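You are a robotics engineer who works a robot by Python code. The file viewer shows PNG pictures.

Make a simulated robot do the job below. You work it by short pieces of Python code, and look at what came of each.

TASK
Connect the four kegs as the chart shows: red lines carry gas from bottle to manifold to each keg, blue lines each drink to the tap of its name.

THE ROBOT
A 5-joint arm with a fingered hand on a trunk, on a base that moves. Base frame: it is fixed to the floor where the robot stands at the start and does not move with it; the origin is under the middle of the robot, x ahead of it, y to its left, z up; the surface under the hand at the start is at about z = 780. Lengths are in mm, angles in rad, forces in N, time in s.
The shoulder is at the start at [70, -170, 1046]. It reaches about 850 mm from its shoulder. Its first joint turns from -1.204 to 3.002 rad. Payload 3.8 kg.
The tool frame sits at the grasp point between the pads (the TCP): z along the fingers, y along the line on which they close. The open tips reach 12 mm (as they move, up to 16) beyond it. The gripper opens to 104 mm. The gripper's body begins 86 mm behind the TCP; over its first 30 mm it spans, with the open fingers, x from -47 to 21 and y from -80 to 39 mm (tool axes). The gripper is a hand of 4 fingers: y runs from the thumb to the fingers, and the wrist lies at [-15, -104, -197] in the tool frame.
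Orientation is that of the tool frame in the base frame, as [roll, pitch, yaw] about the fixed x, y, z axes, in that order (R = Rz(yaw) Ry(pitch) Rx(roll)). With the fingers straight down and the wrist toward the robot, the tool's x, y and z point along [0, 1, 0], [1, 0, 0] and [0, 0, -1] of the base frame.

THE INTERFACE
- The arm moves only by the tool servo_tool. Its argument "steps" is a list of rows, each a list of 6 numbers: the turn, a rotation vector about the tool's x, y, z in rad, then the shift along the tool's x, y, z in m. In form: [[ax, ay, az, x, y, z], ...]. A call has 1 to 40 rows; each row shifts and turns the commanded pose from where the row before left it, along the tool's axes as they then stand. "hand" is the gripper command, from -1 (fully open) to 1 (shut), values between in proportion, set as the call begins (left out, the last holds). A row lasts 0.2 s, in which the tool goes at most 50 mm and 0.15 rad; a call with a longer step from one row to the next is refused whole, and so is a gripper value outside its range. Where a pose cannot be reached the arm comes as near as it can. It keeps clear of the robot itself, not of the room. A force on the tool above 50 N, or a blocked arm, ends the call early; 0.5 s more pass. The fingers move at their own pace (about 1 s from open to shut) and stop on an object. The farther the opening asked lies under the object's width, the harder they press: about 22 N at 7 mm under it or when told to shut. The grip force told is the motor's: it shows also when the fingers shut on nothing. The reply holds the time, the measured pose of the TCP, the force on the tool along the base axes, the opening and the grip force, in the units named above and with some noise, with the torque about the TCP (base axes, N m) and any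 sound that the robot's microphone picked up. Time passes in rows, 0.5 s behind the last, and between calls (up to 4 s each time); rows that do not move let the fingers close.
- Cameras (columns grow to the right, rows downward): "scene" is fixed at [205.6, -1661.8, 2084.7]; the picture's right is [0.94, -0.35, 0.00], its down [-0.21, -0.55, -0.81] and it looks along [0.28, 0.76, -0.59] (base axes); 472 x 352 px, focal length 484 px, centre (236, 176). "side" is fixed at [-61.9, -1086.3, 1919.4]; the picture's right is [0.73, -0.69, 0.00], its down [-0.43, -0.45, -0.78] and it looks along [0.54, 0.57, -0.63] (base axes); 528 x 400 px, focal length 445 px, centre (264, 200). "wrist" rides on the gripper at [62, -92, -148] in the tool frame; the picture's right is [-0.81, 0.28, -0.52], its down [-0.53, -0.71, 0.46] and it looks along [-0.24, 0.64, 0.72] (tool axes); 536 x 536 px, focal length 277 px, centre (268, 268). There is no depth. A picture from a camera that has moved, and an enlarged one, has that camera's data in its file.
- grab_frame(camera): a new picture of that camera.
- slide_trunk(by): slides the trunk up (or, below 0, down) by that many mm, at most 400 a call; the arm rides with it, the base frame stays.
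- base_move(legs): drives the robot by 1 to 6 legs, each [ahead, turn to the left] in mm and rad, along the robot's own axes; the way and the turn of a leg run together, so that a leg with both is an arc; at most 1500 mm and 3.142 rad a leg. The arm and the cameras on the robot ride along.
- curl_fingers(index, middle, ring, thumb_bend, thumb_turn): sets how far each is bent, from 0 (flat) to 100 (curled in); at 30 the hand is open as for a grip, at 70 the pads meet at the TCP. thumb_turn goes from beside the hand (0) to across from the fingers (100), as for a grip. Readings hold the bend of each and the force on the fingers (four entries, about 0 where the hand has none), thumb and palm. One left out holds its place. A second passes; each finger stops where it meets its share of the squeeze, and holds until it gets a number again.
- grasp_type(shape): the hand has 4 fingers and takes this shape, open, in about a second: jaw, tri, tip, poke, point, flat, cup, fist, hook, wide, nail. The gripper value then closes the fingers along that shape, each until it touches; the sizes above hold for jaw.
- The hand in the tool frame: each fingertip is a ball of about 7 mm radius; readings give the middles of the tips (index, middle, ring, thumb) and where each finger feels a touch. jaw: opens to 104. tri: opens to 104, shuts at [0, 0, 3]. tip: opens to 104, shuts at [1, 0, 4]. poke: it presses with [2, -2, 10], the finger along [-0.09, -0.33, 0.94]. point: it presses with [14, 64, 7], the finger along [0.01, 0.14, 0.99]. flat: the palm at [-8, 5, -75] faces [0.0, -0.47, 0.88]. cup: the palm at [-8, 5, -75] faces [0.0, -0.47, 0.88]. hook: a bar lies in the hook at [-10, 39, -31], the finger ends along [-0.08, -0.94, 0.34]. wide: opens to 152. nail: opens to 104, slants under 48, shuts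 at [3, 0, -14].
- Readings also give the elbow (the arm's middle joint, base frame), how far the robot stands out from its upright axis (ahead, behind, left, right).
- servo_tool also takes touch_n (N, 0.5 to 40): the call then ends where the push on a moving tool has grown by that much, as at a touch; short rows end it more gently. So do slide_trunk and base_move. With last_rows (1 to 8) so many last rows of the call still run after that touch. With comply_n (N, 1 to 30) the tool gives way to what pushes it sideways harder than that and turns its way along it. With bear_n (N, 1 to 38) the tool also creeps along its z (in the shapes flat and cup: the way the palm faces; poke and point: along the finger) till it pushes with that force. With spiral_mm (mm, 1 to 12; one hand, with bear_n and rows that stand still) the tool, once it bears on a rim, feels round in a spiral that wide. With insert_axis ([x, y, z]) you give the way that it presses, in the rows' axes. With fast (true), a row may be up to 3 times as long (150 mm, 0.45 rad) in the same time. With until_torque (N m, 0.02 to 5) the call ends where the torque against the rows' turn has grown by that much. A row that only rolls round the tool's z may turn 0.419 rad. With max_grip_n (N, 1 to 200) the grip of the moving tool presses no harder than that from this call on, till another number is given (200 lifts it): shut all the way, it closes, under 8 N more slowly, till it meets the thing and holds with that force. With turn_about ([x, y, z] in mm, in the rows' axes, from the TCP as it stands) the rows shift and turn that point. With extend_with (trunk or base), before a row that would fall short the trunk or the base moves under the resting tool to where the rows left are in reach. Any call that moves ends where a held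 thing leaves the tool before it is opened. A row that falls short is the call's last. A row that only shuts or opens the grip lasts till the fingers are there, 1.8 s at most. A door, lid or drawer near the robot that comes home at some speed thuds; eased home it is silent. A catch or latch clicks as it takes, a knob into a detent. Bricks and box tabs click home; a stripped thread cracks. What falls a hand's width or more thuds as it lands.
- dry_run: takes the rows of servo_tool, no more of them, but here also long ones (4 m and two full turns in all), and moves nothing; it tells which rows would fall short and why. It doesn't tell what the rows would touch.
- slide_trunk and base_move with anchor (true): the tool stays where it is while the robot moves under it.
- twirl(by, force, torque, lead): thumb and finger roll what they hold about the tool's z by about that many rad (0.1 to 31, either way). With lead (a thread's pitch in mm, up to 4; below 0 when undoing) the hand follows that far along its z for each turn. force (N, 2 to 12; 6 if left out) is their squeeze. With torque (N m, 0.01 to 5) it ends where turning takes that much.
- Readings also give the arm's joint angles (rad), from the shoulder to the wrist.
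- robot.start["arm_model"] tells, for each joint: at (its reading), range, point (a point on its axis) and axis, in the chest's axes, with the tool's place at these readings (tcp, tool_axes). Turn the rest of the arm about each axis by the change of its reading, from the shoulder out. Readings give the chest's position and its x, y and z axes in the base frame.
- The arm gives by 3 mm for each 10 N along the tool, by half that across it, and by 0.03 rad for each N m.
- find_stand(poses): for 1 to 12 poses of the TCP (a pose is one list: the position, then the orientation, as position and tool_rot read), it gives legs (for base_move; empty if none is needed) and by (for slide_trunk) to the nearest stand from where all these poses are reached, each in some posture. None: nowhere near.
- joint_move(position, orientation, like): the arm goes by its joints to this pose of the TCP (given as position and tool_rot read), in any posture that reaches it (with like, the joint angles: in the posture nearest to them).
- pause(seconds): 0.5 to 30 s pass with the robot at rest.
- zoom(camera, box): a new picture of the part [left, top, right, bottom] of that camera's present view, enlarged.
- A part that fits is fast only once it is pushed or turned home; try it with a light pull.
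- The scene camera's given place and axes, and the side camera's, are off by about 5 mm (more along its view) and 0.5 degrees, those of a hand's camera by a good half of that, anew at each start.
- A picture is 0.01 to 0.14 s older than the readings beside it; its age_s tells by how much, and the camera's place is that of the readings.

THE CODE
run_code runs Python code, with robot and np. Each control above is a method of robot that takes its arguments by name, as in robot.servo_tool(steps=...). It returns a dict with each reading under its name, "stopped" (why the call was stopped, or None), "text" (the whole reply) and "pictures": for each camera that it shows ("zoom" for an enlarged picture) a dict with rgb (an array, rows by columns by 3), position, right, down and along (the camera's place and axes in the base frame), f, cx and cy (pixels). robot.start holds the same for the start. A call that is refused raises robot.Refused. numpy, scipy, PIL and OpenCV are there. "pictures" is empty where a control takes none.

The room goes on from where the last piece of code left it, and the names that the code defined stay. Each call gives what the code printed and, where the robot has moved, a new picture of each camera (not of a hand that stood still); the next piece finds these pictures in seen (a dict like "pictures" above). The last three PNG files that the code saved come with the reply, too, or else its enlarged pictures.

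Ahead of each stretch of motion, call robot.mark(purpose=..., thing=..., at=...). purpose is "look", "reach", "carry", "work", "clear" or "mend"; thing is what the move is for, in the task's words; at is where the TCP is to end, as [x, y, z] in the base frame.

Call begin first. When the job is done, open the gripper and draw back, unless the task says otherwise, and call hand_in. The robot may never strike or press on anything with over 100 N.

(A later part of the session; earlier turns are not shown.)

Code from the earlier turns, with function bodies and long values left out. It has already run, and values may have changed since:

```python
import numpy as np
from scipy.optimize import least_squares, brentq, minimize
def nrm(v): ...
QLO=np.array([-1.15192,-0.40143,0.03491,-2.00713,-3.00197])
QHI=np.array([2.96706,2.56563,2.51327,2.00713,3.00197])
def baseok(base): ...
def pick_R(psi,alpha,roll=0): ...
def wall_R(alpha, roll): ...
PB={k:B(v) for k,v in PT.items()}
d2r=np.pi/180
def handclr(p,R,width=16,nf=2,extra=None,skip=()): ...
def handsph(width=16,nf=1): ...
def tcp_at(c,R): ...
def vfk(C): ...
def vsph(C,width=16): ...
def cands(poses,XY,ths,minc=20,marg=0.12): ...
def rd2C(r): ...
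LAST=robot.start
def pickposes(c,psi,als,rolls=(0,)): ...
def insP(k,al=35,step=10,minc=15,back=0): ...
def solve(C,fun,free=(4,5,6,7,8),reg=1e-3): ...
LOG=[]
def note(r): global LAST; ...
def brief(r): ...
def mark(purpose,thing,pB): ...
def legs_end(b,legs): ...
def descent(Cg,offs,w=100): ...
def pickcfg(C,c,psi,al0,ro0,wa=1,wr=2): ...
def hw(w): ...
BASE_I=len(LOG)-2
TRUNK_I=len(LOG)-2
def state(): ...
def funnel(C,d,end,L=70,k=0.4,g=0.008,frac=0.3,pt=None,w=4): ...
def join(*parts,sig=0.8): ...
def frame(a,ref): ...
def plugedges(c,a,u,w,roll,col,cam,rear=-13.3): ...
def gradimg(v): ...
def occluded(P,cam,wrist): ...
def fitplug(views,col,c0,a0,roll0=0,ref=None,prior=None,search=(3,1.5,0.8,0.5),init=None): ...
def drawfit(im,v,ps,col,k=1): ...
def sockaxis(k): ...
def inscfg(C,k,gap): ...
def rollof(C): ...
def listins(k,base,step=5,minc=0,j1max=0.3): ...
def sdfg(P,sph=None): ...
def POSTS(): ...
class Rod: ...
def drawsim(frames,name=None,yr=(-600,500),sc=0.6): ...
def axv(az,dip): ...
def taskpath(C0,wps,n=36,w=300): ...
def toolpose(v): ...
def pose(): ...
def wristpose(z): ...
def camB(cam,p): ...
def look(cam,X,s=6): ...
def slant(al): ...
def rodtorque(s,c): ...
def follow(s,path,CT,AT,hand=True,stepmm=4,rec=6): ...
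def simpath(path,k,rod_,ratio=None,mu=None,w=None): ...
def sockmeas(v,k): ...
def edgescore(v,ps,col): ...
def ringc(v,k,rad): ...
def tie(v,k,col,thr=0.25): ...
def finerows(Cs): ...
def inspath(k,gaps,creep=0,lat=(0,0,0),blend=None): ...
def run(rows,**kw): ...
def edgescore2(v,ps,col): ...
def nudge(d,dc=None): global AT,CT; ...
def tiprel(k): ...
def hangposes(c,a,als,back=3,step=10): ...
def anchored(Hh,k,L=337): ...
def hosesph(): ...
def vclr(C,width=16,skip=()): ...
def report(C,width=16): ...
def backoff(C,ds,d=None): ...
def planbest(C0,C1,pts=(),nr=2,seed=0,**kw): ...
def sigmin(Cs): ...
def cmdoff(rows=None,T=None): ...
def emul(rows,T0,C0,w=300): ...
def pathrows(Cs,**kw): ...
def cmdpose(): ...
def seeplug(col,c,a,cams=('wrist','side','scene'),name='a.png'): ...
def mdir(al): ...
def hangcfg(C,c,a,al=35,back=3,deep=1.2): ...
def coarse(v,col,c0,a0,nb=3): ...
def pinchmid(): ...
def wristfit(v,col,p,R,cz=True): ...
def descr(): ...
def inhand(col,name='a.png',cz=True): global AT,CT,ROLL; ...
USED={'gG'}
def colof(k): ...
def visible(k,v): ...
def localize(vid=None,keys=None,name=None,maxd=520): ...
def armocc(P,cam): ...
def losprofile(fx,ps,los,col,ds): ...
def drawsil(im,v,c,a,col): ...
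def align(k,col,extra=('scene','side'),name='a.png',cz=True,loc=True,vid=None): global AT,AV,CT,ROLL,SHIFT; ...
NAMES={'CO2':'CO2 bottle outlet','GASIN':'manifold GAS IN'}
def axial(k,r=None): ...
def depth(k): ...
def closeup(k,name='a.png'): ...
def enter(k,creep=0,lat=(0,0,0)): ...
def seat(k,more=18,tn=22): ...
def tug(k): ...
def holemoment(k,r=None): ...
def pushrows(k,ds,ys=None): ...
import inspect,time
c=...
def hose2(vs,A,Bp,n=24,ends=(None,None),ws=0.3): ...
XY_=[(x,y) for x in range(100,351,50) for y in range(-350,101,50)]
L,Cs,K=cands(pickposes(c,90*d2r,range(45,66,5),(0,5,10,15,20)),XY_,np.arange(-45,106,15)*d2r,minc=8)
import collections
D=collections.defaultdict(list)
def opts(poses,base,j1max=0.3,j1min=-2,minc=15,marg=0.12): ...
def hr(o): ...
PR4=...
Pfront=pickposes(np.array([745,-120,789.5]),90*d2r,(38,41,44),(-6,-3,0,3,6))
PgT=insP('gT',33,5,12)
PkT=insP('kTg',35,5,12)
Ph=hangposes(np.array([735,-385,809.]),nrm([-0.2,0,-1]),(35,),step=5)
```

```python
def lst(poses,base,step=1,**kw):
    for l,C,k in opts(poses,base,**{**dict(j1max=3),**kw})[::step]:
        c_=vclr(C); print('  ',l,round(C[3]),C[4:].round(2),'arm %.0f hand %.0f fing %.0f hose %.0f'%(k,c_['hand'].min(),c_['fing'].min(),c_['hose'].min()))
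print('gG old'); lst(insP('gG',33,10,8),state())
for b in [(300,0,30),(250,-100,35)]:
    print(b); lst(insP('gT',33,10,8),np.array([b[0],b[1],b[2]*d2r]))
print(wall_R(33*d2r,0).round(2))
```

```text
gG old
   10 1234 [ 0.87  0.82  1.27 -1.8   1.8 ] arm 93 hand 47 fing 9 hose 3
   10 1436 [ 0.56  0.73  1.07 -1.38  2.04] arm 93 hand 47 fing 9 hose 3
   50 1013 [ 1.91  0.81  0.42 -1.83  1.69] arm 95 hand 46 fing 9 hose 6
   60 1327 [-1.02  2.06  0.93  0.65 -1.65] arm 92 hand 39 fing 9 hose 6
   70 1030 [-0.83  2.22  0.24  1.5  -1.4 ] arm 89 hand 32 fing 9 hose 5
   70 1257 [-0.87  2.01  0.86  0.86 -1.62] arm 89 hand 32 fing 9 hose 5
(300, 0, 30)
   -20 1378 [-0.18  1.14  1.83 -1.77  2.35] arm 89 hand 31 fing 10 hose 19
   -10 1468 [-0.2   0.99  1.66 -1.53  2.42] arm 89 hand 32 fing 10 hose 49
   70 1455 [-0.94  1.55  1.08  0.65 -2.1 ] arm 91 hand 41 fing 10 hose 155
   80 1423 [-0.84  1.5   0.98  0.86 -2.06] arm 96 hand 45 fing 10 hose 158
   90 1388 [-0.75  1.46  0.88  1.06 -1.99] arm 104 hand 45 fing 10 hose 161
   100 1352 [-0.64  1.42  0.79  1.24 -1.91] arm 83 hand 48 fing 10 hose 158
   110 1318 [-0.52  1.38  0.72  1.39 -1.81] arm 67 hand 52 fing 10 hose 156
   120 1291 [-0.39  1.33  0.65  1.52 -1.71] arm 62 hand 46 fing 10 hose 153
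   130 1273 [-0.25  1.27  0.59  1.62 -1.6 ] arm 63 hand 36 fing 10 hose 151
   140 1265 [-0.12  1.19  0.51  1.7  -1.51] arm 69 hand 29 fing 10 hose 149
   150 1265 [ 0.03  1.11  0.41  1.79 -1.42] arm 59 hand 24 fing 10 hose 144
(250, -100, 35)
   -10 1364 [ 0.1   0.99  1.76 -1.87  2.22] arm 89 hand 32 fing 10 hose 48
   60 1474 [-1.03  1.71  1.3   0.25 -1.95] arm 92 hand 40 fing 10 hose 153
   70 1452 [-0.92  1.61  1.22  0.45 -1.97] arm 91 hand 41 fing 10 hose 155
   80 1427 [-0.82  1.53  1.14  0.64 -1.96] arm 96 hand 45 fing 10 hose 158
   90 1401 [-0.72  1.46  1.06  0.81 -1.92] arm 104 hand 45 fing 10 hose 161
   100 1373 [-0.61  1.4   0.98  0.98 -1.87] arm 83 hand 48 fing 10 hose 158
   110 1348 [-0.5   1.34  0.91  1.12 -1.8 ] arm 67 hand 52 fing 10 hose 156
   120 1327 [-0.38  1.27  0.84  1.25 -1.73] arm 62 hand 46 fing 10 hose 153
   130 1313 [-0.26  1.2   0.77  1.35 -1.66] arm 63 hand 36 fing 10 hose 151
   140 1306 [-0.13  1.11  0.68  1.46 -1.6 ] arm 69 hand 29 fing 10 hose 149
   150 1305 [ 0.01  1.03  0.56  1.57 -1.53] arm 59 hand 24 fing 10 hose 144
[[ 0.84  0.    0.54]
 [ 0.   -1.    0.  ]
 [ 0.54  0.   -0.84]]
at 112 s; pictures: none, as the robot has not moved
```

```python
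PgT=[P_ for P_ in insP('gT',33,2,12) if -25<=P_[0]<=25]
for b in [(200,-150,40),(220,-100,35),(230,-60,33),(250,-50,35),(250,-20,30),(270,-20,30),(270,-50,30),(270,-50,25),(300,0,30),(300,-30,25),(300,20,28),(250,-100,28)]:
    base=np.array([b[0],b[1],b[2]*d2r]); o=opts(PR4,base); og=[x for x in opts(PgT,base,j1max=3) if x[1][7]<0]
    print(b,'R4R',hr(o),'q3 %.2f'%max([x[1][6] for x in o]+[0]),'front',hr(opts(Pfront,base)),'gT',[(x[0],round(x[1][3])) for x in og],'hang',hr(opts(Ph,base)),'kTg',hr(opts(PkT,base)))
```

```text
(200, -150, 40) R4R 13:1009-1040 q3 0.86 front 15:1130-1196 gT [(np.int64(-6), 1365), (np.int64(-4), 1404), (np.int64(-2), 1436), (np.int64(0), 1466)] hang 12:1244-1451 kTg 16:1237-1473
(220, -100, 35) R4R 12:970-1005 q3 0.83 front 15:1149-1204 gT [(np.int64(-8), 1342), (np.int64(-6), 1382), (np.int64(-4), 1415), (np.int64(-2), 1445), (np.int64(0), 1472)] hang 13:1225-1449 kTg 17:1211-1474
(230, -60, 33) R4R 8:933-965 q3 0.72 front 15:1180-1234 gT [(np.int64(-12), 1333), (np.int64(-10), 1367), (np.int64(-8), 1398), (np.int64(-6), 1425), (np.int64(-4), 1451), (np.int64(-2), 1477)] hang 14:1209-1464 kTg 17:1218-1469
(250, -50, 35) R4R 20:971-1032 q3 0.70 front 15:1224-1297 gT [(np.int64(-20), 1333), (np.int64(-18), 1357), (np.int64(-16), 1380), (np.int64(-14), 1403), (np.int64(-12), 1424), (np.int64(-10), 1445), (np.int64(-8), 1466)] hang 13:1224-1463 kTg 16:1267-1479
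(250, -20, 30) R4R - q3 0.00 front 15:1203-1250 gT [(np.int64(-18), 1276), (np.int64(-16), 1316), (np.int64(-14), 1347), (np.int64(-12), 1375), (np.int64(-10), 1401), (np.int64(-8), 1426), (np.int64(-6), 1450), (np.int64(-4), 1473)] hang 15:1192-1476 kTg 17:1233-1479
(270, -20, 30) R4R 16:941-1001 q3 0.73 front 15:1215-1267 gT [(np.int64(-20), 1299), (np.int64(-18), 1328), (np.int64(-16), 1354), (np.int64(-14), 1378), (np.int64(-12), 1401), (np.int64(-10), 1423), (np.int64(-8), 1445), (np.int64(-6), 1467)] hang 14:1207-1461 kTg 16:1248-1477
(270, -50, 30) R4R 22:985-1035 q3 0.88 front 15:1183-1237 gT [(np.int64(-12), 1348), (np.int64(-10), 1377), (np.int64(-8), 1404), (np.int64(-6), 1430), (np.int64(-4), 1454), (np.int64(-2), 1478)] hang 14:1222-1470 kTg 17:1251-1479
(270, -50, 25) R4R 11:942-974 q3 0.97 front 15:1130-1160 gT [(np.int64(-4), 1346), (np.int64(-2), 1387), (np.int64(0), 1422), (np.int64(2), 1453)] hang 15:1204-1454 kTg 19:1198-1470
(300, 0, 30) R4R 22:984-1049 q3 0.73 front 15:1252-1311 gT [(np.int64(-24), 1341), (np.int64(-22), 1359), (np.int64(-20), 1378), (np.int64(-18), 1396), (np.int64(-16), 1414), (np.int64(-14), 1432), (np.int64(-12), 1450), (np.int64(-10), 1468)] hang 12:1252-1474 kTg 14:1283-1477
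(300, -30, 25) R4R 24:980-1033 q3 0.97 front 15:1172-1214 gT [(np.int64(-10), 1343), (np.int64(-8), 1374), (np.int64(-6), 1402), (np.int64(-4), 1428), (np.int64(-2), 1454), (np.int64(0), 1478)] hang 14:1233-1479 kTg 17:1241-1466
(300, 20, 28) R4R 8:964-1002 q3 0.66 front 15:1250-1300 gT [(np.int64(-24), 1333), (np.int64(-22), 1352), (np.int64(-20), 1371), (np.int64(-18), 1389), (np.int64(-16), 1408), (np.int64(-14), 1426), (np.int64(-12), 1444), (np.int64(-10), 1463)] hang 12:1235-1453 kTg 13:1275-1461
(250, -100, 28) R4R 11:964-997 q3 1.06 front 13:1077-1096 gT [(np.int64(2), 1391), (np.int64(4), 1431), (np.int64(6), 1466)] hang 14:1217-1433 kTg 19:1172-1466
at 112 s; pictures: none, as the robot has not moved
```

```python
def pk(c,psi,als=(38,41,44),ros=(-6,-3,0,3,6)): return pickposes(np.array(c,float),psi*d2r,als,ros)
def up(k,step=3): return [P_ for P_ in insP(k,33,step,12) if -25<=P_[0]<=25]
def sd(k): return [P_ for P_ in insP(k,33,8,12) if P_[0]>40]
def hg(x,y): return hangposes(np.array([x,y,809.]),nrm([-0.2,0,-1]),(35,),step=8)
R5p=[P_ for P_ in pickposes(PB['R5L']-[20,0,0],90*d2r,range(-10,21,5),range(0,41,5)) if min(handclr(P_[1],P_[2],30)[1][0],handclr(P_[1],P_[2],30)[0][0]+3)>6]
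print([P_[0] for P_ in R5p])
ST={'R5L':R5p,'R2L':pk(PB['R2L'],90),'R1L':pk(PB['R1L'],90),'B1L':pk(PB['B1L'],90),'B2L':pk(PB['B2L'],90),'B3L':pk(PB['B3L'],90),'B4L':pk(PB['B4L'],90)}
for k in ['gC','gL','GASIN','CO2','tC','tT','tL','tG']: ST[k+'^']=up(k); ST[k+'>']=sd(k)
for k in ['kCg','kLg','kLo','kCo','kGo','kTo']: ST[k]=insP(k,38,8,12)
ST['hC']=hg(750,-40); ST['hL']=hg(775,120)
XY_=[(x,y) for x in (150,200,250,300) for y in range(-100,251,50)]; TH=np.arange(15,121,15)
FE=collections.defaultdict(dict); t0=time.time()
for n,P_ in ST.items():
    if not P_: print(n,'no poses'); continue
    L,Cs,K=cands(P_,XY_,TH*d2r,minc=15)
    for l,C in zip(L,Cs):
        if n[-1]!='^' and C[4]>0.4: continue
        FE[(int(C[0]),int(C[1]),int(round(C[2]/d2r)))].setdefault(n,[]).append(C[3])
print(time.time()-t0)
for b in sorted(FE):
    if b[0] in(200,300) and b[1]%100==0 or b[1]==150 and b[0] in (200,300): print(b,' '.join(FE[b]))
```

```text
[]
R5L no poses
8.689228773117065
(200, -100, 15) tG^ tG> kCg kGo kTo
(200, -100, 30) B1L B3L tL> tG> kCg kGo kTo hL
(200, -100, 45) B3L gC> tT> tL> tG^ tG> kCg kLo kCo kGo kTo hC hL
(200, -100, 60) B4L gC^ gC> gL> GASIN> tC> kCg kLg kLo kCo kGo hC hL
(200, -100, 75) B4L gL^ gL> GASIN> CO2> tG^ kCg kLg kLo kCo hC hL
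(200, -100, 90) R2L B2L B4L gL^ GASIN^ GASIN> CO2> tG^ kCg kLg kLo kCo hL
(200, -100, 105) R2L B2L gL^ GASIN^ CO2> tL^ tG^ kLg hL
(200, -100, 120) gC^ gL^ GASIN^ tC^ tT^ hL
(200, 0, 15) tG^ tG> kCg kLo kGo kTo
(200, 0, 30) B4L gC> tT> tL> tG^ tG> kCg kLo kCo kGo kTo hC
(200, 0, 45) B3L B4L gC^ gC> gL> tC> tT> tL^ tL> tG> kCg kLg kLo kCo kGo kTo hC hL
(200, 0, 60) B4L gC^ gC> gL^ gL> GASIN> tG^ kCg kLg kLo kCo kGo hC hL
(200, 0, 75) R2L B4L gL^ GASIN^ GASIN> CO2> tG^ kCg kLg kLo kCo hC hL
(200, 0, 90) R2L B2L gL^ GASIN^ CO2> tL^ tG^ kLg kLo
(200, 0, 105) gC^ GASIN^ tT^ tL^
(200, 0, 120) gC^ gL^ GASIN^ tC^ tT^
(200, 100, 15) tL^ tL> tG^ kLo kCo kGo kTo hC hL
(200, 100, 30) R2L B2L B3L gC^ gC> tT> tL> tG^ kCg kLo kCo kGo kTo hC hL
(200, 100, 45) B1L B3L B4L gC^ gC> gL^ gL> GASIN> tC> tT> tL> tG^ kCg kLg kLo kCo kGo kTo hC hL
(200, 100, 60) R2L B4L gC^ gC> gL^ gL> GASIN^ GASIN> CO2> tG^ kCg kLg kLo kCo hC hL
(200, 100, 75) R2L GASIN^ CO2> tL^ tG^ kCg kLg kLo hC hL
(200, 100, 90) GASIN^ tL^
(200, 100, 105) gC^ tT^
(200, 100, 120) gL^ GASIN^ tC^
(200, 150, 15) tL^ tL> tG^ kCg kLg kCo kGo kTo hC
(200, 150, 30) R2L B1L B2L B3L gC^ gC> gL> tC> tT> tL^ tL> tG^ kCg kLg kLo kCo kGo kTo hC hL
(200, 150, 45) R2L B1L B2L B3L B4L gC^ gC> gL^ gL> GASIN> tC> tT> tL> tG^ kCg kLg kLo kCo kGo kTo hC hL
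(200, 150, 60) R2L B4L gC^ gC> gL^ gL> GASIN^ GASIN> CO2> tL^ tG^ kCg kLg kLo kCo hC hL
(200, 150, 75) CO2> tL^ tG^ kLg kLo hL
(200, 150, 90) gC^ tT^ tL^
(200, 150, 105) gC^ tC^ tT^
(200, 150, 120) gL^ GASIN^ tC^
(200, 200, 15) B3L gC^ tL^ tL> tG^ kCg kCo kGo kTo hC hL
(200, 200, 30) R2L B1L B3L gC^ gC> gL> tC> tT> tL^ tL> tG^ kCg kLg kLo kCo kGo kTo hC hL
(200, 200, 45) R2L R1L B1L B2L B3L B4L gC^ gC> gL^ gL> GASIN^ GASIN> CO2> tC> tT^ tT> tL^ tG^ kCg kLg kLo kCo kGo hC hL
(200, 200, 60) R2L B4L gC> gL^ gL> GASIN^ GASIN> CO2> tL^ tG^ kCg kLg kLo kCo hC hL
(200, 200, 75) tL^ kLg kLo hL
(200, 200, 90) gC^ tT^ tL^
(200, 200, 105) gC^ gL^ tC^ tT^
(200, 200, 120) GASIN^
(300, -100, 15) tG> kGo kTo
(300, -100, 30) tL> tG> kLg kLo kCo kGo kTo
(300, -100, 45) gC> tT> kCg kLo kCo kGo kTo hC
(300, -100, 60) gL> GASIN> tC> kCg kLg kLo kCo kGo kTo hC hL
(300, -100, 75) gL> GASIN> CO2> kCg kLg kLo kCo kGo hC hL
(300, -100, 90) B4L CO2> kCg kLg kLo kCo hL
(300, -100, 105) R2L B2L hL
(300, -100, 120) R2L B2L tT^
(300, 0, 15) tL> tG^ tG> kGo kTo
(300, 0, 30) B4L gC> gL> tT> tL> tG^ tG> kCg kLg kCo kGo kTo hC
(300, 0, 45) B1L B3L gC> gL> tC> kCg kLg kLo kCo kGo kTo hC hL
(300, 0, 60) gL> GASIN> kCg kLg kLo kCo kGo hC hL
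(300, 0, 75) GASIN> CO2> kCg kLg kLo kCo hC
(300, 0, 90) CO2> tG^ kLg kLo
(300, 100, 15) gC> tT> tL> tG^ tG> kCg kLg kCo kGo kTo hC hL
(300, 100, 30) B3L B4L gC^ gC> gL> tC> tT> tL> tG> kCg kLg kLo kCo kGo kTo hC
(300, 100, 45) B3L B4L gC> gL> GASIN> tG^ kCg kLg kLo kCo kGo hC hL
(300, 100, 60) GASIN> CO2> tG^ kCg kLg kLo kCo hC hL
(300, 100, 75) CO2> tG^ kLg kLo kCo hC
(300, 100, 90) kLg
(300, 150, 15) gC> tT> tL^ tL> tG^ tG> kCg kCo kGo kTo hC
(300, 150, 30) R2L B3L gC^ gC> gL> tC> tT> tL> tG^ tG> kCg kLg kLo kCo kGo kTo hC hL
(300, 150, 45) B1L B3L B4L gC^ gC> gL> GASIN> tG^ kCg kLg kLo kCo kGo hC hL
(300, 150, 60) CO2> tG^ kCg kLg kLo kCo hC hL
(300, 150, 75) tG^ kCg kLg kLo kCo
(300, 150, 90) tL^
(300, 200, 15) B3L gC^ gC> tT> tL^ tL> tG^ kCg kLo kCo kGo kTo hC hL
(300, 200, 30) R2L B3L gC^ gC> gL> GASIN> tC> tT> tL> tG^ kCg kLg kLo kCo kGo kTo hC hL
(300, 200, 45) B1L B2L B3L B4L gC^ gC> gL> GASIN> CO2> tG^ kCg kLg kLo kCo hC hL
(300, 200, 60) CO2> tG^ kCg kLg kLo kCo hC hL
(300, 200, 75) tL^ tG^ kCg kLg kLo
(300, 200, 90) tL^
at 112 s; pictures: none, as the robot has not moved
```

```python
USED|={'gG','kGg'}
S1=np.array([300,-30,25*d2r]); o=opts(PR4,S1)
for l,C,k_ in o:
    c_=vclr(C,30); print(l,round(C[3]),C[4:].round(2),'arm %.0f hand %.0f fing %.0f body %.0f self %.0f'%(c_['arm'].min(),c_['hand'].min(),c_['fing'].min(),c_['body'].min(),c_['self'].min()))
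Cn=state(); p,R=pose(); print(R.round(2))
d=-R[:,2].copy(); d[2]=0.15
bo=backoff(Cn,[10,25,45,70],d); print(report(np.vstack([Cn,bo]),34))
```

```text
(48, 10) 1034 [-0.69  1.7   0.97  0.94  2.65] arm 30 hand 11 fing -2 body 101 self 271
(48, 12) 1028 [-0.7   1.72  0.95  0.97  2.69] arm 31 hand 15 fing -3 body 95 self 270
(48, 14) 1021 [-0.72  1.75  0.93  1.    2.73] arm 32 hand 18 fing -4 body 88 self 269
(48, 16) 1014 [-0.74  1.77  0.91  1.03  2.77] arm 33 hand 18 fing -5 body 81 self 268
(48, 18) 1006 [-0.75  1.8   0.88  1.07  2.8 ] arm 33 hand 16 fing -6 body 74 self 267
(48, 20) 998 [-0.77  1.82  0.85  1.11  2.84] arm 30 hand 14 fing -7 body 65 self 266
(50, 8) 1031 [-0.65  1.66  0.97  0.94  2.63] arm 24 hand 12 fing -3 body 98 self 272
(50, 10) 1025 [-0.66  1.69  0.96  0.97  2.67] arm 24 hand 15 fing -4 body 92 self 271
(50, 12) 1019 [-0.68  1.71  0.94  0.99  2.71] arm 25 hand 18 fing -5 body 86 self 270
(50, 14) 1013 [-0.7   1.74  0.92  1.03  2.75] arm 26 hand 20 fing -6 body 80 self 269
(50, 16) 1006 [-0.71  1.76  0.9   1.06  2.79] arm 27 hand 18 fing -7 body 73 self 268
(50, 18) 998 [-0.73  1.79  0.87  1.1   2.83] arm 28 hand 16 fing -7 body 65 self 267
(50, 20) 989 [-0.74  1.81  0.85  1.14  2.86] arm 29 hand 15 fing -8 body 56 self 266
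(52, 6) 1028 [-0.61  1.63  0.97  0.95  2.61] arm 18 hand 14 fing -4 body 95 self 273
(52, 8) 1023 [-0.62  1.65  0.96  0.97  2.65] arm 19 hand 16 fing -4 body 90 self 272
(52, 10) 1017 [-0.64  1.68  0.94  0.99  2.69] arm 19 hand 19 fing -5 body 84 self 272
(52, 12) 1011 [-0.66  1.7   0.93  1.02  2.73] arm 19 hand 19 fing -6 body 78 self 271
(52, 14) 1004 [-0.67  1.73  0.91  1.05  2.77] arm 20 hand 18 fing -7 body 72 self 270
(52, 16) 997 [-0.69  1.75  0.89  1.08  2.81] arm 21 hand 17 fing -8 body 64 self 269
(52, 18) 989 [-0.7   1.77  0.86  1.12  2.85] arm 22 hand 16 fing -9 body 56 self 268
(54, 12) 1003 [-0.63  1.69  0.92  1.04  2.75] arm 14 hand 16 fing -8 body 70 self 271
(54, 14) 996 [-0.65  1.72  0.9   1.07  2.79] arm 15 hand 15 fing -9 body 63 self 270
(54, 16) 989 [-0.66  1.74  0.88  1.1   2.83] arm 15 hand 14 fing -10 body 56 self 269
(54, 18) 981 [-0.68  1.76  0.86  1.14  2.87] arm 16 hand 13 fing -11 body 48 self 268
[[-0.55 -0.44  0.7 ]
 [-0.27  0.9   0.35]
 [-0.79  0.   -0.62]]
fing 34@0 hand 80@0 arm 126@0 body 295@0 self 273@0 cam 90@4 hose -1@0 jlim 0.50
at 112 s; pictures: none, as the robot has not moved
```

```python
def lowz(p,R,w):
    S=handsph(w,1); 
    return S
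S_=handsph(30,1); print(type(S_),[np.shape(x) for x in S_] if isinstance(S_,tuple) else np.shape(S_))
for x in (S_ if isinstance(S_,tuple) else [S_]): print(np.round(x,0)[:60] if np.ndim(x) else x)
print(LAST['fingertips'])
```

```text
<class 'tuple'> [(29, 4), (17, 4)]
[[ 12.  25. -88.  11.]
 [ 10.  31. -72.  11.]
 [  8.  38. -55.  10.]
 [  6.  44. -39.  10.]
 [  4.  39. -25.   8.]
 [  1.  33. -11.   8.]
 [  1.  22.   4.   7.]
 [-11.  25. -88.  11.]
 [-10.  26. -69.  10.]
 [ -9.  26. -51.  10.]
 [ -8.  27. -32.   9.]
 [ -8.  14. -30.   9.]
 [ -9.   1. -27.   8.]
 [ -9.  -7. -44.   8.]
 [-33.  25. -88.  11.]
 [-32.  26. -71.  10.]
 [-31.  26. -53.  10.]
 [-30.  27. -36.   9.]
 [-27.  14. -34.   9.]
 [-24.   1. -31.   8.]
 [-24.  -7. -48.   8.]
 [  4. -32. -95.  19.]
 [  4. -32. -79.  17.]
 [  5. -32. -63.  14.]
 [  5. -32. -47.  12.]
 [  4. -30. -31.  10.]
 [  2. -27. -16.  10.]
 [  1. -25.  -6.   8.]
 [  0. -23.   3.   7.]]
[[ -30.  -35. -118.   17.]
 [ -30.  -16. -108.   17.]
 [ -30.    3.  -98.   16.]
 [ -30.   22.  -88.   16.]
 [ -11.  -35. -118.   17.]
 [ -11.  -16. -108.   17.]
 [ -11.    3.  -98.   16.]
 [ -11.   22.  -88.   16.]
 [   7.  -35. -118.   17.]
 [   7.  -16. -108.   17.]
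 [   7.    3.  -98.   16.]
 [   7.   22.  -88.   16.]
 [ -15.  -77. -161.   42.]
 [ -15.  -62. -141.   41.]
 [ -15.  -47. -121.   34.]
 [  65. -100. -157.   19.]
 [  35. -100. -175.   14.]]
[[1.5, 12.1, 5.2], [-8.0, -2.3, -58.8], [-26.0, -4.8, -66.0], [2.3, -11.9, 1.8]]
at 112 s; pictures: none, as the robot has not moved
```

```python
def lowest(C,w=30):
    p,R,Ph,rh,nF=vsph(C,w)[:5]; z=Ph[0][:,2]-rh-780.5; i=np.argsort(z)[:3]
    return ' '.join('%s:%.1f'%((R[0].T@(Ph[0][j]-p[0])).round().astype(int),z[j]) for j in i)
for l,C,k_ in o[::3]: print(l,lowest(C))
for l,C,k_ in opts(Pfront,S1)[::3]: print(l,lowest(C),vclr(C,30)['fing'].min().round(1))
PR4=pickposes(PB['R4R']+[0,-4,1.5],90*d2r,range(40,51,2),range(4,21,2))
o=opts(PR4,S1)
for l,C,k_ in o:
    c_=vclr(C,30)
    if c_['hand'].min()>4: print(l,round(C[3]),C[4:].round(2),'arm %.0f hand %.0f fing %.0f'%(c_['arm'].min(),c_['hand'].min(),c_['fing'].min()),lowest(C))
```

```text
(48, 10) [ 1 22  4]:-2.0 [-30  27 -36]:-1.5 [-27  14 -33]:1.6
(48, 16) [-30  27 -36]:-4.3 [ 1 22  3]:-4.2 [-27  14 -34]:0.0
(50, 8) [-30  27 -36]:-2.2 [ 1 22  3]:-1.2 [-27  14 -34]:0.5
(50, 14) [-30  27 -36]:-5.1 [ 1 22  3]:-3.5 [-27  14 -34]:-1.0
(50, 20) [-30  27 -36]:-7.9 [ 1 22  4]:-5.7 [-27  14 -34]:-2.5
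(52, 10) [-30  27 -36]:-4.9 [ 1 22  3]:-1.9 [-27  14 -33]:-1.6
(52, 16) [-30  27 -36]:-7.7 [ 1 22  3]:-4.2 [-27  14 -34]:-3.1
(54, 14) [-30  27 -36]:-8.5 [-27  14 -34]:-4.1 [ 1 22  3]:-3.4
(38, -6) [  0 -23   3]:-0.7 [ 1 22  3]:4.2 [  1 -25  -6]:6.0 -1.2
(38, 3) [ 1 22  3]:0.7 [  0 -23   3]:2.8 [  1 -25  -6]:9.9 -8.4
(41, -3) [  0 -23   3]:0.4 [ 1 22  4]:3.1 [  1 -25  -6]:7.0 -3.7
(41, 6) [ 1 22  3]:-0.4 [  0 -23   3]:4.0 [-30  27 -36]:6.5 -10.8
(44, 0) [  0 -23   3]:1.6 [ 1 22  3]:1.9 [-30  27 -36]:6.8 -6.3
(40, 10) 1066 [-0.78  1.74  1.01  0.83  2.58] arm 37 hand 5 fing -1 [ 1 22  3]:-0.5 [-30  27 -36]:6.8 [  0 -23   3]:7.0
(40, 12) 1060 [-0.79  1.77  0.99  0.86  2.62] arm 37 hand 9 fing -2 [ 1 22  4]:-1.3 [-30  27 -36]:5.8 [  1  33 -11]:6.5
(40, 14) 1054 [-0.81  1.79  0.96  0.9   2.66] arm 37 hand 14 fing -3 [ 1 22  4]:-2.0 [-30  27 -36]:4.8 [  1  33 -11]:5.3
(40, 16) 1048 [-0.83  1.82  0.93  0.94  2.69] arm 37 hand 15 fing -3 [ 1 22  4]:-2.8 [-30  27 -36]:3.8 [  1  33 -11]:4.1
(40, 18) 1041 [-0.85  1.84  0.91  0.99  2.73] arm 37 hand 13 fing -4 [ 1 22  3]:-3.5 [-30  27 -36]:2.8 [  1  33 -11]:2.8
(40, 20) 1033 [-0.87  1.87  0.87  1.03  2.77] arm 34 hand 11 fing -5 [ 1 22  4]:-4.3 [  1  33 -11]:1.6 [-30  27 -36]:1.8
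(42, 10) 1057 [-0.75  1.73  0.99  0.86  2.6 ] arm 39 hand 7 fing -1 [ 1 22  4]:-0.5 [-30  27 -36]:5.1 [  0 -23   3]:7.0
(42, 12) 1052 [-0.77  1.76  0.97  0.9   2.64] arm 39 hand 11 fing -2 [ 1 22  3]:-1.3 [-30  27 -36]:4.1 [  1  33 -11]:6.2
(42, 14) 1046 [-0.79  1.78  0.95  0.93  2.67] arm 38 hand 15 fing -3 [ 1 22  3]:-2.0 [-30  27 -36]:3.1 [  1  33 -11]:5.0
(42, 16) 1039 [-0.81  1.81  0.92  0.97  2.71] arm 38 hand 16 fing -3 [ 1 22  3]:-2.8 [-30  27 -36]:2.1 [  1  33 -11]:3.7
(42, 18) 1031 [-0.82  1.83  0.89  1.01  2.75] arm 36 hand 14 fing -4 [ 1 22  3]:-3.5 [-30  27 -36]:1.1 [  1  33 -11]:2.5
(42, 20) 1023 [-0.84  1.85  0.86  1.06  2.78] arm 33 hand 12 fing -5 [ 1 22  4]:-4.2 [-30  27 -36]:0.1 [  1  33 -11]:1.3
(44, 8) 1054 [-0.71  1.69  1.    0.86  2.58] arm 39 hand 5 fing -0 [ 1 22  4]:0.3 [-30  27 -36]:4.4 [  0 -23   3]:6.2
(44, 10) 1049 [-0.73  1.72  0.98  0.89  2.62] arm 40 hand 9 fing -1 [ 1 22  3]:-0.5 [-30  27 -36]:3.4 [-27  14 -34]:6.2
(44, 12) 1043 [-0.75  1.74  0.96  0.93  2.65] arm 41 hand 13 fing -2 [ 1 22  3]:-1.3 [-30  27 -36]:2.4 [-27  14 -33]:5.7
(44, 14) 1037 [-0.77  1.77  0.94  0.96  2.69] arm 40 hand 17 fing -3 [ 1 22  4]:-2.0 [-30  27 -36]:1.5 [  1  33 -11]:4.6
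(44, 16) 1030 [-0.78  1.79  0.91  1.    2.73] arm 37 hand 17 fing -3 [ 1 22  3]:-2.8 [-30  27 -36]:0.5 [  1  33 -11]:3.4
(44, 18) 1022 [-0.8   1.82  0.88  1.04  2.77] arm 35 hand 14 fing -4 [ 1 22  3]:-3.5 [-30  27 -36]:-0.5 [  1  33 -11]:2.2
(44, 20) 1013 [-0.82  1.84  0.85  1.09  2.8 ] arm 32 hand 12 fing -5 [ 1 22  4]:-4.2 [-30  27 -36]:-1.5 [  1  33 -11]:1.0
(46, 6) 1051 [-0.67  1.66  1.    0.87  2.56] arm 32 hand 5 fing 1 [ 1 22  3]:1.1 [-30  27 -36]:3.7 [  0 -23   3]:5.4
(46, 8) 1046 [-0.69  1.68  0.98  0.9   2.59] arm 33 hand 8 fing -0 [ 1 22  3]:0.3 [-30  27 -36]:2.7 [-27  14 -33]:5.2
(46, 10) 1040 [-0.71  1.71  0.97  0.93  2.63] arm 34 hand 11 fing -1 [ 1 22  4]:-0.5 [-30  27 -36]:1.7 [-27  14 -34]:4.6
(46, 12) 1034 [-0.73  1.73  0.95  0.96  2.67] arm 35 hand 15 fing -2 [ 1 22  4]:-1.2 [-30  27 -36]:0.8 [-27  14 -34]:4.1
(46, 14) 1028 [-0.74  1.76  0.92  0.99  2.71] arm 36 hand 19 fing -2 [ 1 22  3]:-2.0 [-30  27 -36]:-0.2 [-27  14 -33]:3.6
(46, 16) 1021 [-0.76  1.78  0.9   1.03  2.75] arm 37 hand 17 fing -3 [ 1 22  3]:-2.7 [-30  27 -36]:-1.2 [-27  14 -34]:3.1
(46, 18) 1013 [-0.78  1.81  0.87  1.07  2.79] arm 34 hand 15 fing -4 [ 1 22  3]:-3.5 [-30  27 -36]:-2.1 [  1  33 -11]:1.9
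(46, 20) 1004 [-0.79  1.83  0.84  1.11  2.82] arm 31 hand 13 fing -5 [ 1 22  4]:-4.2 [-30  27 -36]:-3.1 [  1  33 -11]:0.6
(48, 4) 1048 [-0.63  1.62  1.    0.88  2.53] arm 25 hand 6 fing 1 [ 1 22  4]:1.8 [-30  27 -36]:2.9 [  0 -23   3]:4.6
(48, 6) 1043 [-0.65  1.65  0.98  0.9   2.57] arm 26 hand 9 fing 1 [ 1 22  4]:1.1 [-30  27 -36]:1.9 [-27  14 -34]:4.1
(48, 8) 1038 [-0.67  1.67  0.97  0.93  2.61] arm 27 hand 12 fing -0 [ 1 22  3]:0.3 [-30  27 -36]:1.0 [-27  14 -34]:3.6
(48, 10) 1032 [-0.69  1.7   0.95  0.95  2.65] arm 27 hand 15 fing -1 [ 1 22  4]:-0.5 [-30  27 -36]:0.0 [-27  14 -34]:3.1
(48, 12) 1026 [-0.7   1.72  0.93  0.98  2.69] arm 28 hand 18 fing -2 [ 1 22  3]:-1.2 [-30  27 -36]:-0.9 [-27  14 -34]:2.6
(48, 14) 1019 [-0.72  1.75  0.91  1.02  2.73] arm 30 hand 20 fing -2 [ 1 22  4]:-2.0 [-30  27 -36]:-1.9 [-27  14 -33]:2.0
(48, 16) 1012 [-0.74  1.77  0.89  1.05  2.77] arm 31 hand 18 fing -3 [-30  27 -36]:-2.8 [ 1 22  3]:-2.7 [-27  14 -34]:1.5
(48, 18) 1004 [-0.75  1.8   0.86  1.09  2.81] arm 32 hand 16 fing -4 [-30  27 -36]:-3.8 [ 1 22  3]:-3.5 [-27  14 -34]:1.0
(48, 20) 995 [-0.76  1.82  0.83  1.14  2.85] arm 32 hand 14 fing -5 [-30  27 -36]:-4.7 [ 1 22  4]:-4.2 [  1  33 -11]:0.3
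(50, 4) 1040 [-0.61  1.61  0.98  0.91  2.55] arm 20 hand 11 fing 1 [-30  27 -36]:1.2 [ 1 22  4]:1.9 [-27  14 -34]:3.0
(50, 6) 1035 [-0.63  1.64  0.97  0.93  2.59] arm 20 hand 13 fing -0 [-30  27 -36]:0.2 [ 1 22  3]:1.1 [-27  14 -33]:2.5
(50, 8) 1029 [-0.65  1.66  0.95  0.96  2.63] arm 21 hand 16 fing -1 [-30  27 -36]:-0.7 [ 1 22  4]:0.3 [-27  14 -33]:2.0
(50, 10) 1023 [-0.66  1.69  0.94  0.98  2.67] arm 21 hand 18 fing -2 [-30  27 -36]:-1.7 [ 1 22  4]:-0.5 [-27  14 -34]:1.5
(50, 12) 1017 [-0.68  1.71  0.92  1.01  2.71] arm 22 hand 22 fing -3 [-30  27 -36]:-2.6 [ 1 22  4]:-1.2 [-27  14 -33]:1.0
(50, 14) 1010 [-0.7   1.74  0.9   1.04  2.75] arm 23 hand 20 fing -4 [-30  27 -36]:-3.6 [ 1 22  3]:-2.0 [-27  14 -34]:0.5
(50, 16) 1003 [-0.71  1.76  0.88  1.08  2.79] arm 24 hand 18 fing -5 [-30  27 -36]:-4.5 [ 1 22  3]:-2.7 [-27  14 -34]:-0.0
(50, 18) 995 [-0.73  1.79  0.85  1.12  2.83] arm 25 hand 16 fing -6 [-30  27 -36]:-5.4 [ 1 22  4]:-3.5 [-27  14 -34]:-0.5
(50, 20) 985 [-0.74  1.81  0.82  1.16  2.87] arm 26 hand 15 fing -7 [-30  27 -36]:-6.4 [ 1 22  3]:-4.2 [-27  14 -33]:-1.0
at 112 s; pictures: none, as the robot has not moved
```

```python
res=[]
cR=PB['R4R']+[0,-4,1.2]
for ps_ in (85,90,95,100,105):
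    for l,C,k_ in opts(pickposes(cR,ps_*d2r,range(40,51,2),range(-4,15,2)),S1):
        c_=vclr(C,28); p,R,Ph,rh=vsph(C,28)[:4]; z=(Ph[0][:,2]-rh-780.5).min()
        if z>0: res.append((min(c_['hand'].min(),c_['arm'].min()),ps_,l,C,z))
for ps_ in (85,90,95,100,105):
    for m,_,l,C,z in sorted([x for x in res if x[1]==ps_],key=lambda x:-x[0])[:3]: print(ps_,l,round(m),round(C[3]),C[4:].round(2),'z %.1f'%z,report(C,28))
```

```text
85 (48, 8) 3 1068 [-0.67  1.62  1.04  0.79  2.61] z 0.1 fing -0@0 hand 3@0 arm 35@0 body 136@0 self 274@0 cam 90@0 hose 235@0 jlim 0.39
85 (50, 4) 2 1072 [-0.61  1.55  1.04  0.78  2.54] z 0.9 fing 0@0 hand 2@0 arm 29@0 body 139@0 self 276@0 cam 90@0 hose 239@0 jlim 0.46
85 (50, 2) 0 1076 [-0.59  1.53  1.05  0.76  2.5 ] z 1.8 fing 1@0 hand 0@0 arm 30@0 body 144@0 self 276@0 cam 90@0 hose 239@0 jlim 0.50
90 (48, 8) 11 1037 [-0.67  1.67  0.97  0.93  2.61] z 0.1 fing -0@0 hand 11@0 arm 26@0 body 105@0 self 272@0 cam 87@0 hose 242@0 jlim 0.39
90 (50, 4) 11 1040 [-0.61  1.61  0.98  0.91  2.55] z 0.9 fing 0@0 hand 11@0 arm 20@0 body 107@0 self 274@0 cam 86@0 hose 248@0 jlim 0.45
90 (50, 2) 10 1045 [-0.59  1.59  0.99  0.89  2.51] z 1.8 fing 1@0 hand 10@0 arm 19@0 body 112@0 self 275@0 cam 86@0 hose 248@0 jlim 0.49
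95 (48, 8) 19 998 [-0.66  1.73  0.89  1.08  2.62] z 0.1 fing -0@0 hand 20@0 arm 19@0 body 66@0 self 269@0 cam 82@0 hose 249@0 jlim 0.38
95 (48, 6) 18 1005 [-0.64  1.71  0.91  1.05  2.58] z 0.9 fing 0@0 hand 18@0 arm 18@0 body 72@0 self 270@0 cam 81@0 hose 250@0 jlim 0.42
95 (46, 8) 16 1010 [-0.68  1.74  0.91  1.04  2.6 ] z 0.1 fing -0@0 hand 16@0 arm 26@0 body 77@0 self 269@0 cam 82@0 hose 244@0 jlim 0.41
100 (46, 4) 16 976 [-0.63  1.75  0.85  1.15  2.54] z 1.6 fing 1@0 hand 17@0 arm 16@0 body 43@0 self 268@0 cam 76@0 hose 252@0 jlim 0.46
100 (46, 6) 16 968 [-0.64  1.78  0.83  1.18  2.57] z 0.9 fing 0@0 hand 16@0 arm 18@0 body 36@0 self 267@0 cam 76@0 hose 251@0 jlim 0.43
100 (44, 6) 16 985 [-0.67  1.78  0.86  1.13  2.54] z 0.9 fing 0@0 hand 16@0 arm 25@0 body 52@0 self 267@0 cam 77@0 hose 245@0 jlim 0.46
105 (42, -2) 15 976 [-0.6   1.74  0.86  1.15  2.39] z 2.0 fing 2@0 hand 15@0 arm 16@0 body 43@0 self 269@0 cam 70@0 hose 251@0 jlim 0.55
105 (42, -4) 14 981 [-0.58  1.72  0.88  1.13  2.35] z 1.3 fing 1@0 hand 15@0 arm 14@0 body 49@0 self 270@0 cam 70@0 hose 253@0 jlim 0.57
105 (42, 0) 14 969 [-0.62  1.77  0.84  1.17  2.42] z 2.8 fing 2@0 hand 14@0 arm 19@0 body 36@0 self 267@0 cam 71@0 hose 250@0 jlim 0.53
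at 112 s; pictures: none, as the robot has not moved
```

```python
CR=np.r_[S1,1010,-0.66,1.73,0.91,1.05,2.58]; CR,al_,ro_,e_,y_=pickcfg(CR,cR,95*d2r,47,6); print(CR.round(2),al_,ro_,e_,y_,report(CR,28))
Cm=CR.copy(); Cm[8]=1.9; Cm,e=solve(Cm,lambda p,R:p-np.array([700,-450,985]),free=(4,5,6,7),reg=1); print(Cm.round(2),vfk(Cm)[0].round(),report(Cm,28))
Cn=state(); Cm0=Cn.copy(); Cm0[4:]=Cm[4:]; print(vfk(Cm0)[0].round(),report(Cm0,28))
bo=backoff(Cn,[10,25,45,70],d)
pa=planbest(bo[-1],Cm0,nr=1,width=34,task=funnel(bo[-1],d,0,L=20))
path1=join(Cn,bo,pa[1:]); print(report(path1,34)); print(vfk(path1[::6])[0].round()); print(vclr(path1,34)['hose'].min(1)[::3].round())
# base legs
def legs_to(b0,b1,d1,d3):
    f=lambda x:(legs_end(b0,[[d1,x[0]],[x[1],0],[d3,x[2]]])[-1]-b1)*[1,1,300]
    best=None
    for x0 in ([-1,100,1],[1,100,-1],[1,-100,-1],[-1,-100,1]):
        s=least_squares(f,x0); c_=abs(s.x[0])+abs(s.x[2])+abs(s.x[1])/300+s.cost
        if best is None or c_<best[0]: best=(c_,s.x)
    x=best[1]; return [[d1,float(x[0])],[float(x[1]),0.],[d3,float(x[2])]]
for d1 in (0,30,50):
    legs=legs_to(Cn[:3],S1,d1,d1); bp=legs_end(Cn[:3],legs); Cb=np.tile(Cm0,(len(bp),1)); Cb[:,:3]=bp
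    print(np.round(legs,2).tolist(),report(Cb,28),all(baseok(b) for b in bp))
```

```text
[ 300.    -30.      0.44 1010.     -0.65    1.71    0.91    1.03    2.57] 47.05317497398231 6.007232304707374 0.0002715290425188322 3.097904563523234e-05 fing 0@0 hand 15@0 arm 21@0 body 77@0 self 270@0 cam 82@0 hose 247@0 jlim 0.43
[ 300.    -30.      0.44 1010.     -0.54    1.73    0.81    1.51    1.9 ] [[ 894. -369.  854.]] fing -20@0 hand 16@0 arm 45@0 body 77@0 self 269@0 cam 42@0 hose 197@0 jlim 0.50
[[ 772. -210. 1114.]] fing 118@0 hand 117@0 arm 148@0 body 295@0 self 269@0 cam 42@0 hose 7@0 jlim 0.50
costs [2831, 2782]
fing 34@0 hand 80@0 arm 126@0 body 295@0 self 269@61 cam 41@57 hose -1@0 jlim 0.37
[[ 839. -188. 1016.]
 [ 808. -205. 1022.]
 [ 779. -220. 1032.]
 [ 764. -228. 1044.]
 [ 760. -231. 1056.]
 [ 761. -232. 1067.]
 [ 763. -232. 1079.]
 [ 766. -231. 1090.]
 [ 768. -229. 1100.]
 [ 771. -223. 1108.]
 [ 772. -212. 1113.]]
[-1. 10. 23. 33. 42. 46. 46. 44. 41. 39. 37. 36. 35. 29. 25. 21. 19. 17. 14. 11.  6.]
[[0.0, -1.07], [180.39, 0.0], [0.0, 0.96]] fing 3@36 hand 1@36 arm 60@33 body 295@0 self 269@0 cam 42@33 hose 7@0 jlim 0.50 True
[[30.0, -1.25], [130.79, 0.0], [30.0, 1.13]] fing 3@36 hand 1@36 arm 60@34 body 295@0 self 269@20 cam 42@34 hose 7@0 jlim 0.50 True
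[[50.0, -1.39], [98.27, 0.0], [50.0, 1.28]] fing 3@36 hand 1@36 arm 60@34 body 295@0 self 269@7 cam 42@1 hose 7@0 jlim 0.50 True
at 112 s; pictures: none, as the robot has not moved
```

```python
Cm=CR.copy(); Cm[8]=1.9; Cm,e=solve(Cm,lambda p,R:p-np.array([720,-450,950]),free=(4,5,6,7),reg=0.02); print(Cm.round(2),vfk(Cm)[0].round(),report(Cm,28))
Cm0=Cn.copy(); Cm0[4:]=Cm[4:]; print(vfk(Cm0)[0].round(),report(Cm0,28))
pa=planbest(bo[-1],Cm0,nr=1,width=34,task=funnel(bo[-1],d,0,L=20))
path1=join(Cn,bo,pa[1:]); print(report(path1,34)); print(vfk(path1[::6])[0].round()); print(vclr(path1,34)['hose'].min(1)[::3].round())
for d1 in (0,30,):
    legs=legs_to(Cn[:3],S1,d1,d1); bp=legs_end(Cn[:3],legs); Cb=np.tile(Cm0,(len(bp),1)); Cb[:,:3]=bp
    print(np.round(legs,2).tolist(),report(Cb,28),all(baseok(b) for b in bp))
Cb=np.tile(Cm,(10,1)); Cb[:,3]=np.linspace(1270,1010,10); print(report(Cb,28))
Cp=descent(CR,[np.array([-6,-32,42.])])[0]
pb=planbest(Cm,Cp,pts=[(860,-520,900)],nr=0,width=28,mf=15,mh=18,ma=22); print(report(pb,28)); print(vfk(pb[::2])[0].round())
```

```text
[ 300.    -30.      0.44 1010.     -0.54    1.69    0.44    2.49    1.9 ] [[ 720. -450.  950.]] fing 27@0 hand 8@0 arm -28@0 body 77@0 self 271@0 cam 55@0 hose 248@0 jlim -0.48
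[[ 608. -310. 1210.]] fing 256@0 hand 211@0 arm 171@0 body 295@0 self 271@0 cam 55@0 hose 186@0 jlim -0.48
costs [6450, 6450]
fing 34@0 hand 80@0 arm 126@0 body 295@0 self 271@64 cam 48@52 hose -1@0 jlim -0.48
[[ 839. -188. 1016.]
 [ 808. -205. 1022.]
 [ 778. -220. 1032.]
 [ 757. -230. 1048.]
 [ 738. -240. 1066.]
 [ 719. -249. 1086.]
 [ 699. -260. 1107.]
 [ 679. -270. 1129.]
 [ 659. -281. 1151.]
 [ 640. -291. 1173.]
 [ 620. -303. 1195.]]
[ -1.  10.  23.  33.  42.  48.  51.  55.  61.  68.  76.  84.  93. 101. 111. 120. 130. 140. 150. 161. 171. 182.]
[[0.0, -1.07], [180.39, 0.0], [0.0, 0.96]] fing 140@34 hand 96@34 arm 92@34 body 295@0 self 271@32 cam 55@5 hose 186@0 jlim -0.48 True
[[30.0, -1.25], [130.79, 0.0], [30.0, 1.13]] fing 142@34 hand 97@35 arm 92@35 body 295@0 self 271@0 cam 55@35 hose 186@0 jlim -0.48 True
fing 27@9 hand 8@8 arm -28@5 body 77@9 self 271@0 cam 55@0 hose 241@6 jlim -0.48
costs [8865, 14031]
fing 14@5 hand 8@0 arm -28@0 body 77@0 self 260@9 cam 39@9 hose 199@7 jlim -0.48
[[ 720. -450.  950.]
 [ 745. -436.  967.]
 [ 772. -426.  983.]
 [ 801. -418.  992.]
 [ 832. -417.  994.]
 [ 862. -421.  986.]
 [ 885. -425.  967.]
 [ 902. -425.  940.]
 [ 916. -421.  911.]
 [ 927. -415.  880.]
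 [ 937. -409.  850.]]
at 112 s; pictures: none, as the robot has not moved
```

```python
def minclr(C,w=28,hose=True):
    c_=vclr(C,w); n=len(np.atleast_2d(C)); return np.min([c_[k].reshape(n,-1).min(1)+o_ for k,o_ in (('fing',0),('hand',0),('arm',0),('self',0),('cam',15),('hose',15 if hose else 999))],0)
def midpost(Ca,Cb,way,m=45,n=3000,seed=0,w=28,spread=0.5):
    """arm posture between Ca and Cb that is clear at every stand (X,Y,th,h) in way"""
    rng=np.random.default_rng(seed); best=None; mu=(Ca[4:]+Cb[4:])/2
    for it in range(3):
        Q=np.clip(mu+rng.normal(0,spread/(1+it*1.2),(n,5)),QLO+0.15,QHI-0.15)
        def tcp(C0): return vfk(np.c_[np.tile(C0[:4],(n,1)),Q])[0]
        cost=np.linalg.norm(Q-Ca[4:],axis=1)+np.linalg.norm(Q-Cb[4:],axis=1)+(np.linalg.norm(tcp(Ca)-vfk(Ca)[0],axis=1)+np.linalg.norm(tcp(Cb)-vfk(Cb)[0],axis=1))/400
        idx=np.argsort(cost)
        if best: idx=idx[cost[idx]<best[0]]
        for s in way[::-1]:
            if len(idx): idx=idx[minclr(np.c_[np.tile(s,(len(idx),1)),Q[idx]],w)>m]
        if len(idx): best=(cost[idx[0]],Q[idx[0]]); mu=best[1]
    print('mid cost',best[0].round(2),best[1].round(2)); return best[1]
legs=legs_to(Cn[:3],S1,0,0); bp=legs_end(Cn[:3],legs)
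way=[np.r_[b,1270] for b in bp[::4]]+[np.r_[S1,h] for h in (1180,1100,1010)]
t0=time.time(); qm=midpost(bo[-1],Cp,way,m=50); print(time.time()-t0)
Cm=np.r_[S1,1010,qm]; Cm0=np.r_[Cn[:4],qm]; print(vfk(np.array([Cm0,Cm]))[0].round())
pa=planbest(bo[-1],Cm0,nr=1,width=34,task=funnel(bo[-1],d,0,L=20))
path1=join(Cn,bo,pa[1:]); print(report(path1,34)); print(vfk(path1[::6])[0].round()); print(vclr(path1,34)['hose'].min(1)[::3].round())
Cb=np.tile(Cm0,(len(bp),1)); Cb[:,:3]=bp; print(report(Cb,28))
pb=planbest(Cm,Cp,pts=[(860,-520,900)],nr=0,width=28,mf=15,mh=18,ma=22); print(report(pb,28)); print(vfk(pb[::2])[0].round())
```

```text
mid cost 4.09 [-0.16  1.86  0.7   1.86  0.98]
2.738738536834717
[[ 773. -211. 1296.]
 [ 895. -370. 1036.]]
costs [7118, 5670]
fing 34@0 hand 80@0 arm 126@0 body 295@0 self 261@42 cam 63@42 hose -1@0 jlim 0.15
[[ 839. -188. 1016.]
 [ 808. -205. 1022.]
 [ 777. -220. 1033.]
 [ 764. -224. 1065.]
 [ 766. -220. 1120.]
 [ 770. -215. 1178.]
 [ 773. -212. 1237.]
 [ 773. -211. 1296.]]
[ -1.  10.  23.  34.  42.  44.  41.  41.  31.  35.  49.  72.  96. 120. 146.]
fing 79@36 hand 102@36 arm 121@36 body 295@0 self 261@11 cam 63@3 hose 146@0 jlim 0.15
costs [4758, 4758]
fing 15@8 hand 18@7 arm 32@21 body 77@0 self 261@0 cam 40@10 hose 157@0 jlim 0.15
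[[ 895. -370. 1036.]
 [ 901. -373. 1015.]
 [ 906. -377.  995.]
 [ 911. -381.  975.]
 [ 916. -385.  955.]
 [ 921. -388.  936.]
 [ 925. -391.  917.]
 [ 929. -394.  899.]
 [ 933. -397.  880.]
 [ 936. -401.  862.]
 [ 940. -404.  843.]]
at 112 s; pictures: none, as the robot has not moved
```

```python
def release(path,k,w=34,thing=None,**kw):
    mark('clear',thing or 'the plug in the '+NAMES[k],vfk(path[-1])[0][0])
    rows,Ct=pathrows(path,**kw); rows=[[0.]*6]+rows
    d=robot.dry_run(steps=rows[:40])
    if 'every row is in reach' not in d['text']: print('NOT RUN',d['text']); return None
    for i in range(0,len(rows),40):
        r=note(robot.servo_tool(steps=rows[i:i+40],hand=hw(w))); brief(r)
        if r['stopped']: break
    print('   rows',len(rows),'dq',(rd2C(r)-path[-1])[3:].round(3)); return r
r=release(path1,'kGg')
```

```text
t 116.4 stop None | p [ 771.6 -211.  1294.6] F [-0.9  0.5 -0.4] T [0.0, 0.0, 0.01] w 33.9 gf 0.1 | base [143.6  59.1] 31.45 h 1270.5 q [-0.162  1.859  0.698  1.859  0.981] | model err [-1.1  1.1 -0.1] [ 0.003  0.    -0.001]
    {"joints allow a turn about the tool's z of": [0.0, 0.0]}
   rows 14 dq [ 0.37  -0.005 -0.001 -0.002  0.002 -0.   ]
at 116 s; pictures: scene, wrist, side
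```

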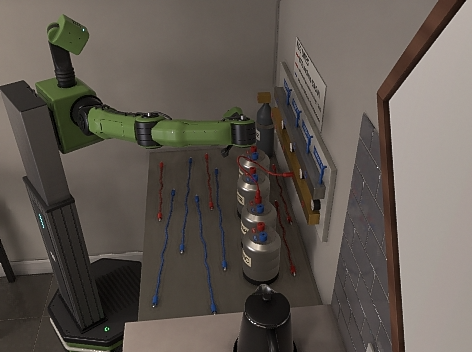

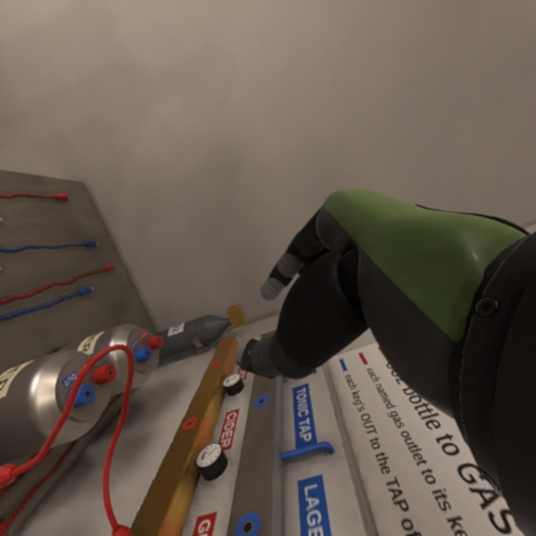

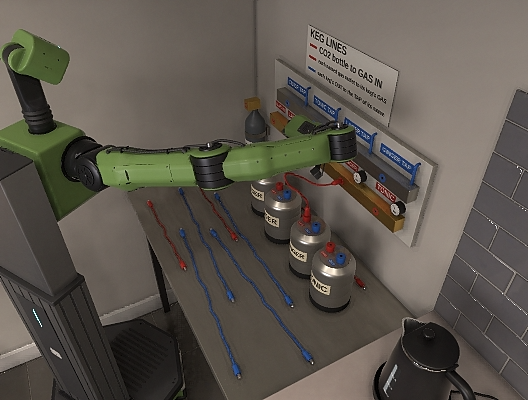

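```python
def drive(legs,**kw):
    global BASE_I,TRUNK_I
    r=note(robot.base_move(legs=[[float(a),float(b)] for a,b in legs],**kw)); BASE_I=TRUNK_I=len(LOG)-1; brief(r); return r
Cn=state(); legs=legs_to(Cn[:3],S1,0,0); print(legs)
Ce=Cn.copy(); Ce[:3]=S1
mark('reach','red line behind the Tonic keg',vfk(Ce)[0][0])
r=drive(legs); print(state())
```

```text
[[0, -1.06935670263051], [180.83633084472396, 0.0], [0, 0.9568433324755212]]
t 123.2 stop None | p [ 891.5 -379.9 1294.6] F [ 0.4 -0.9  0.6] T [0.0, 0.04, 0.01] w 33.9 gf 0.1 | base [302.2 -29.8] 24.16 h 1270.7 q [-0.162  1.859  0.698  1.857  0.979] | model err [-0.7 -1.1 -0.3] [ 0.002  0.    -0.001]
[ 301.66792235  -30.58666622    0.4216168  1270.47331011   -0.162         1.859         0.698         1.857         0.979     ]
at 123 s; pictures: scene, wrist, side
```

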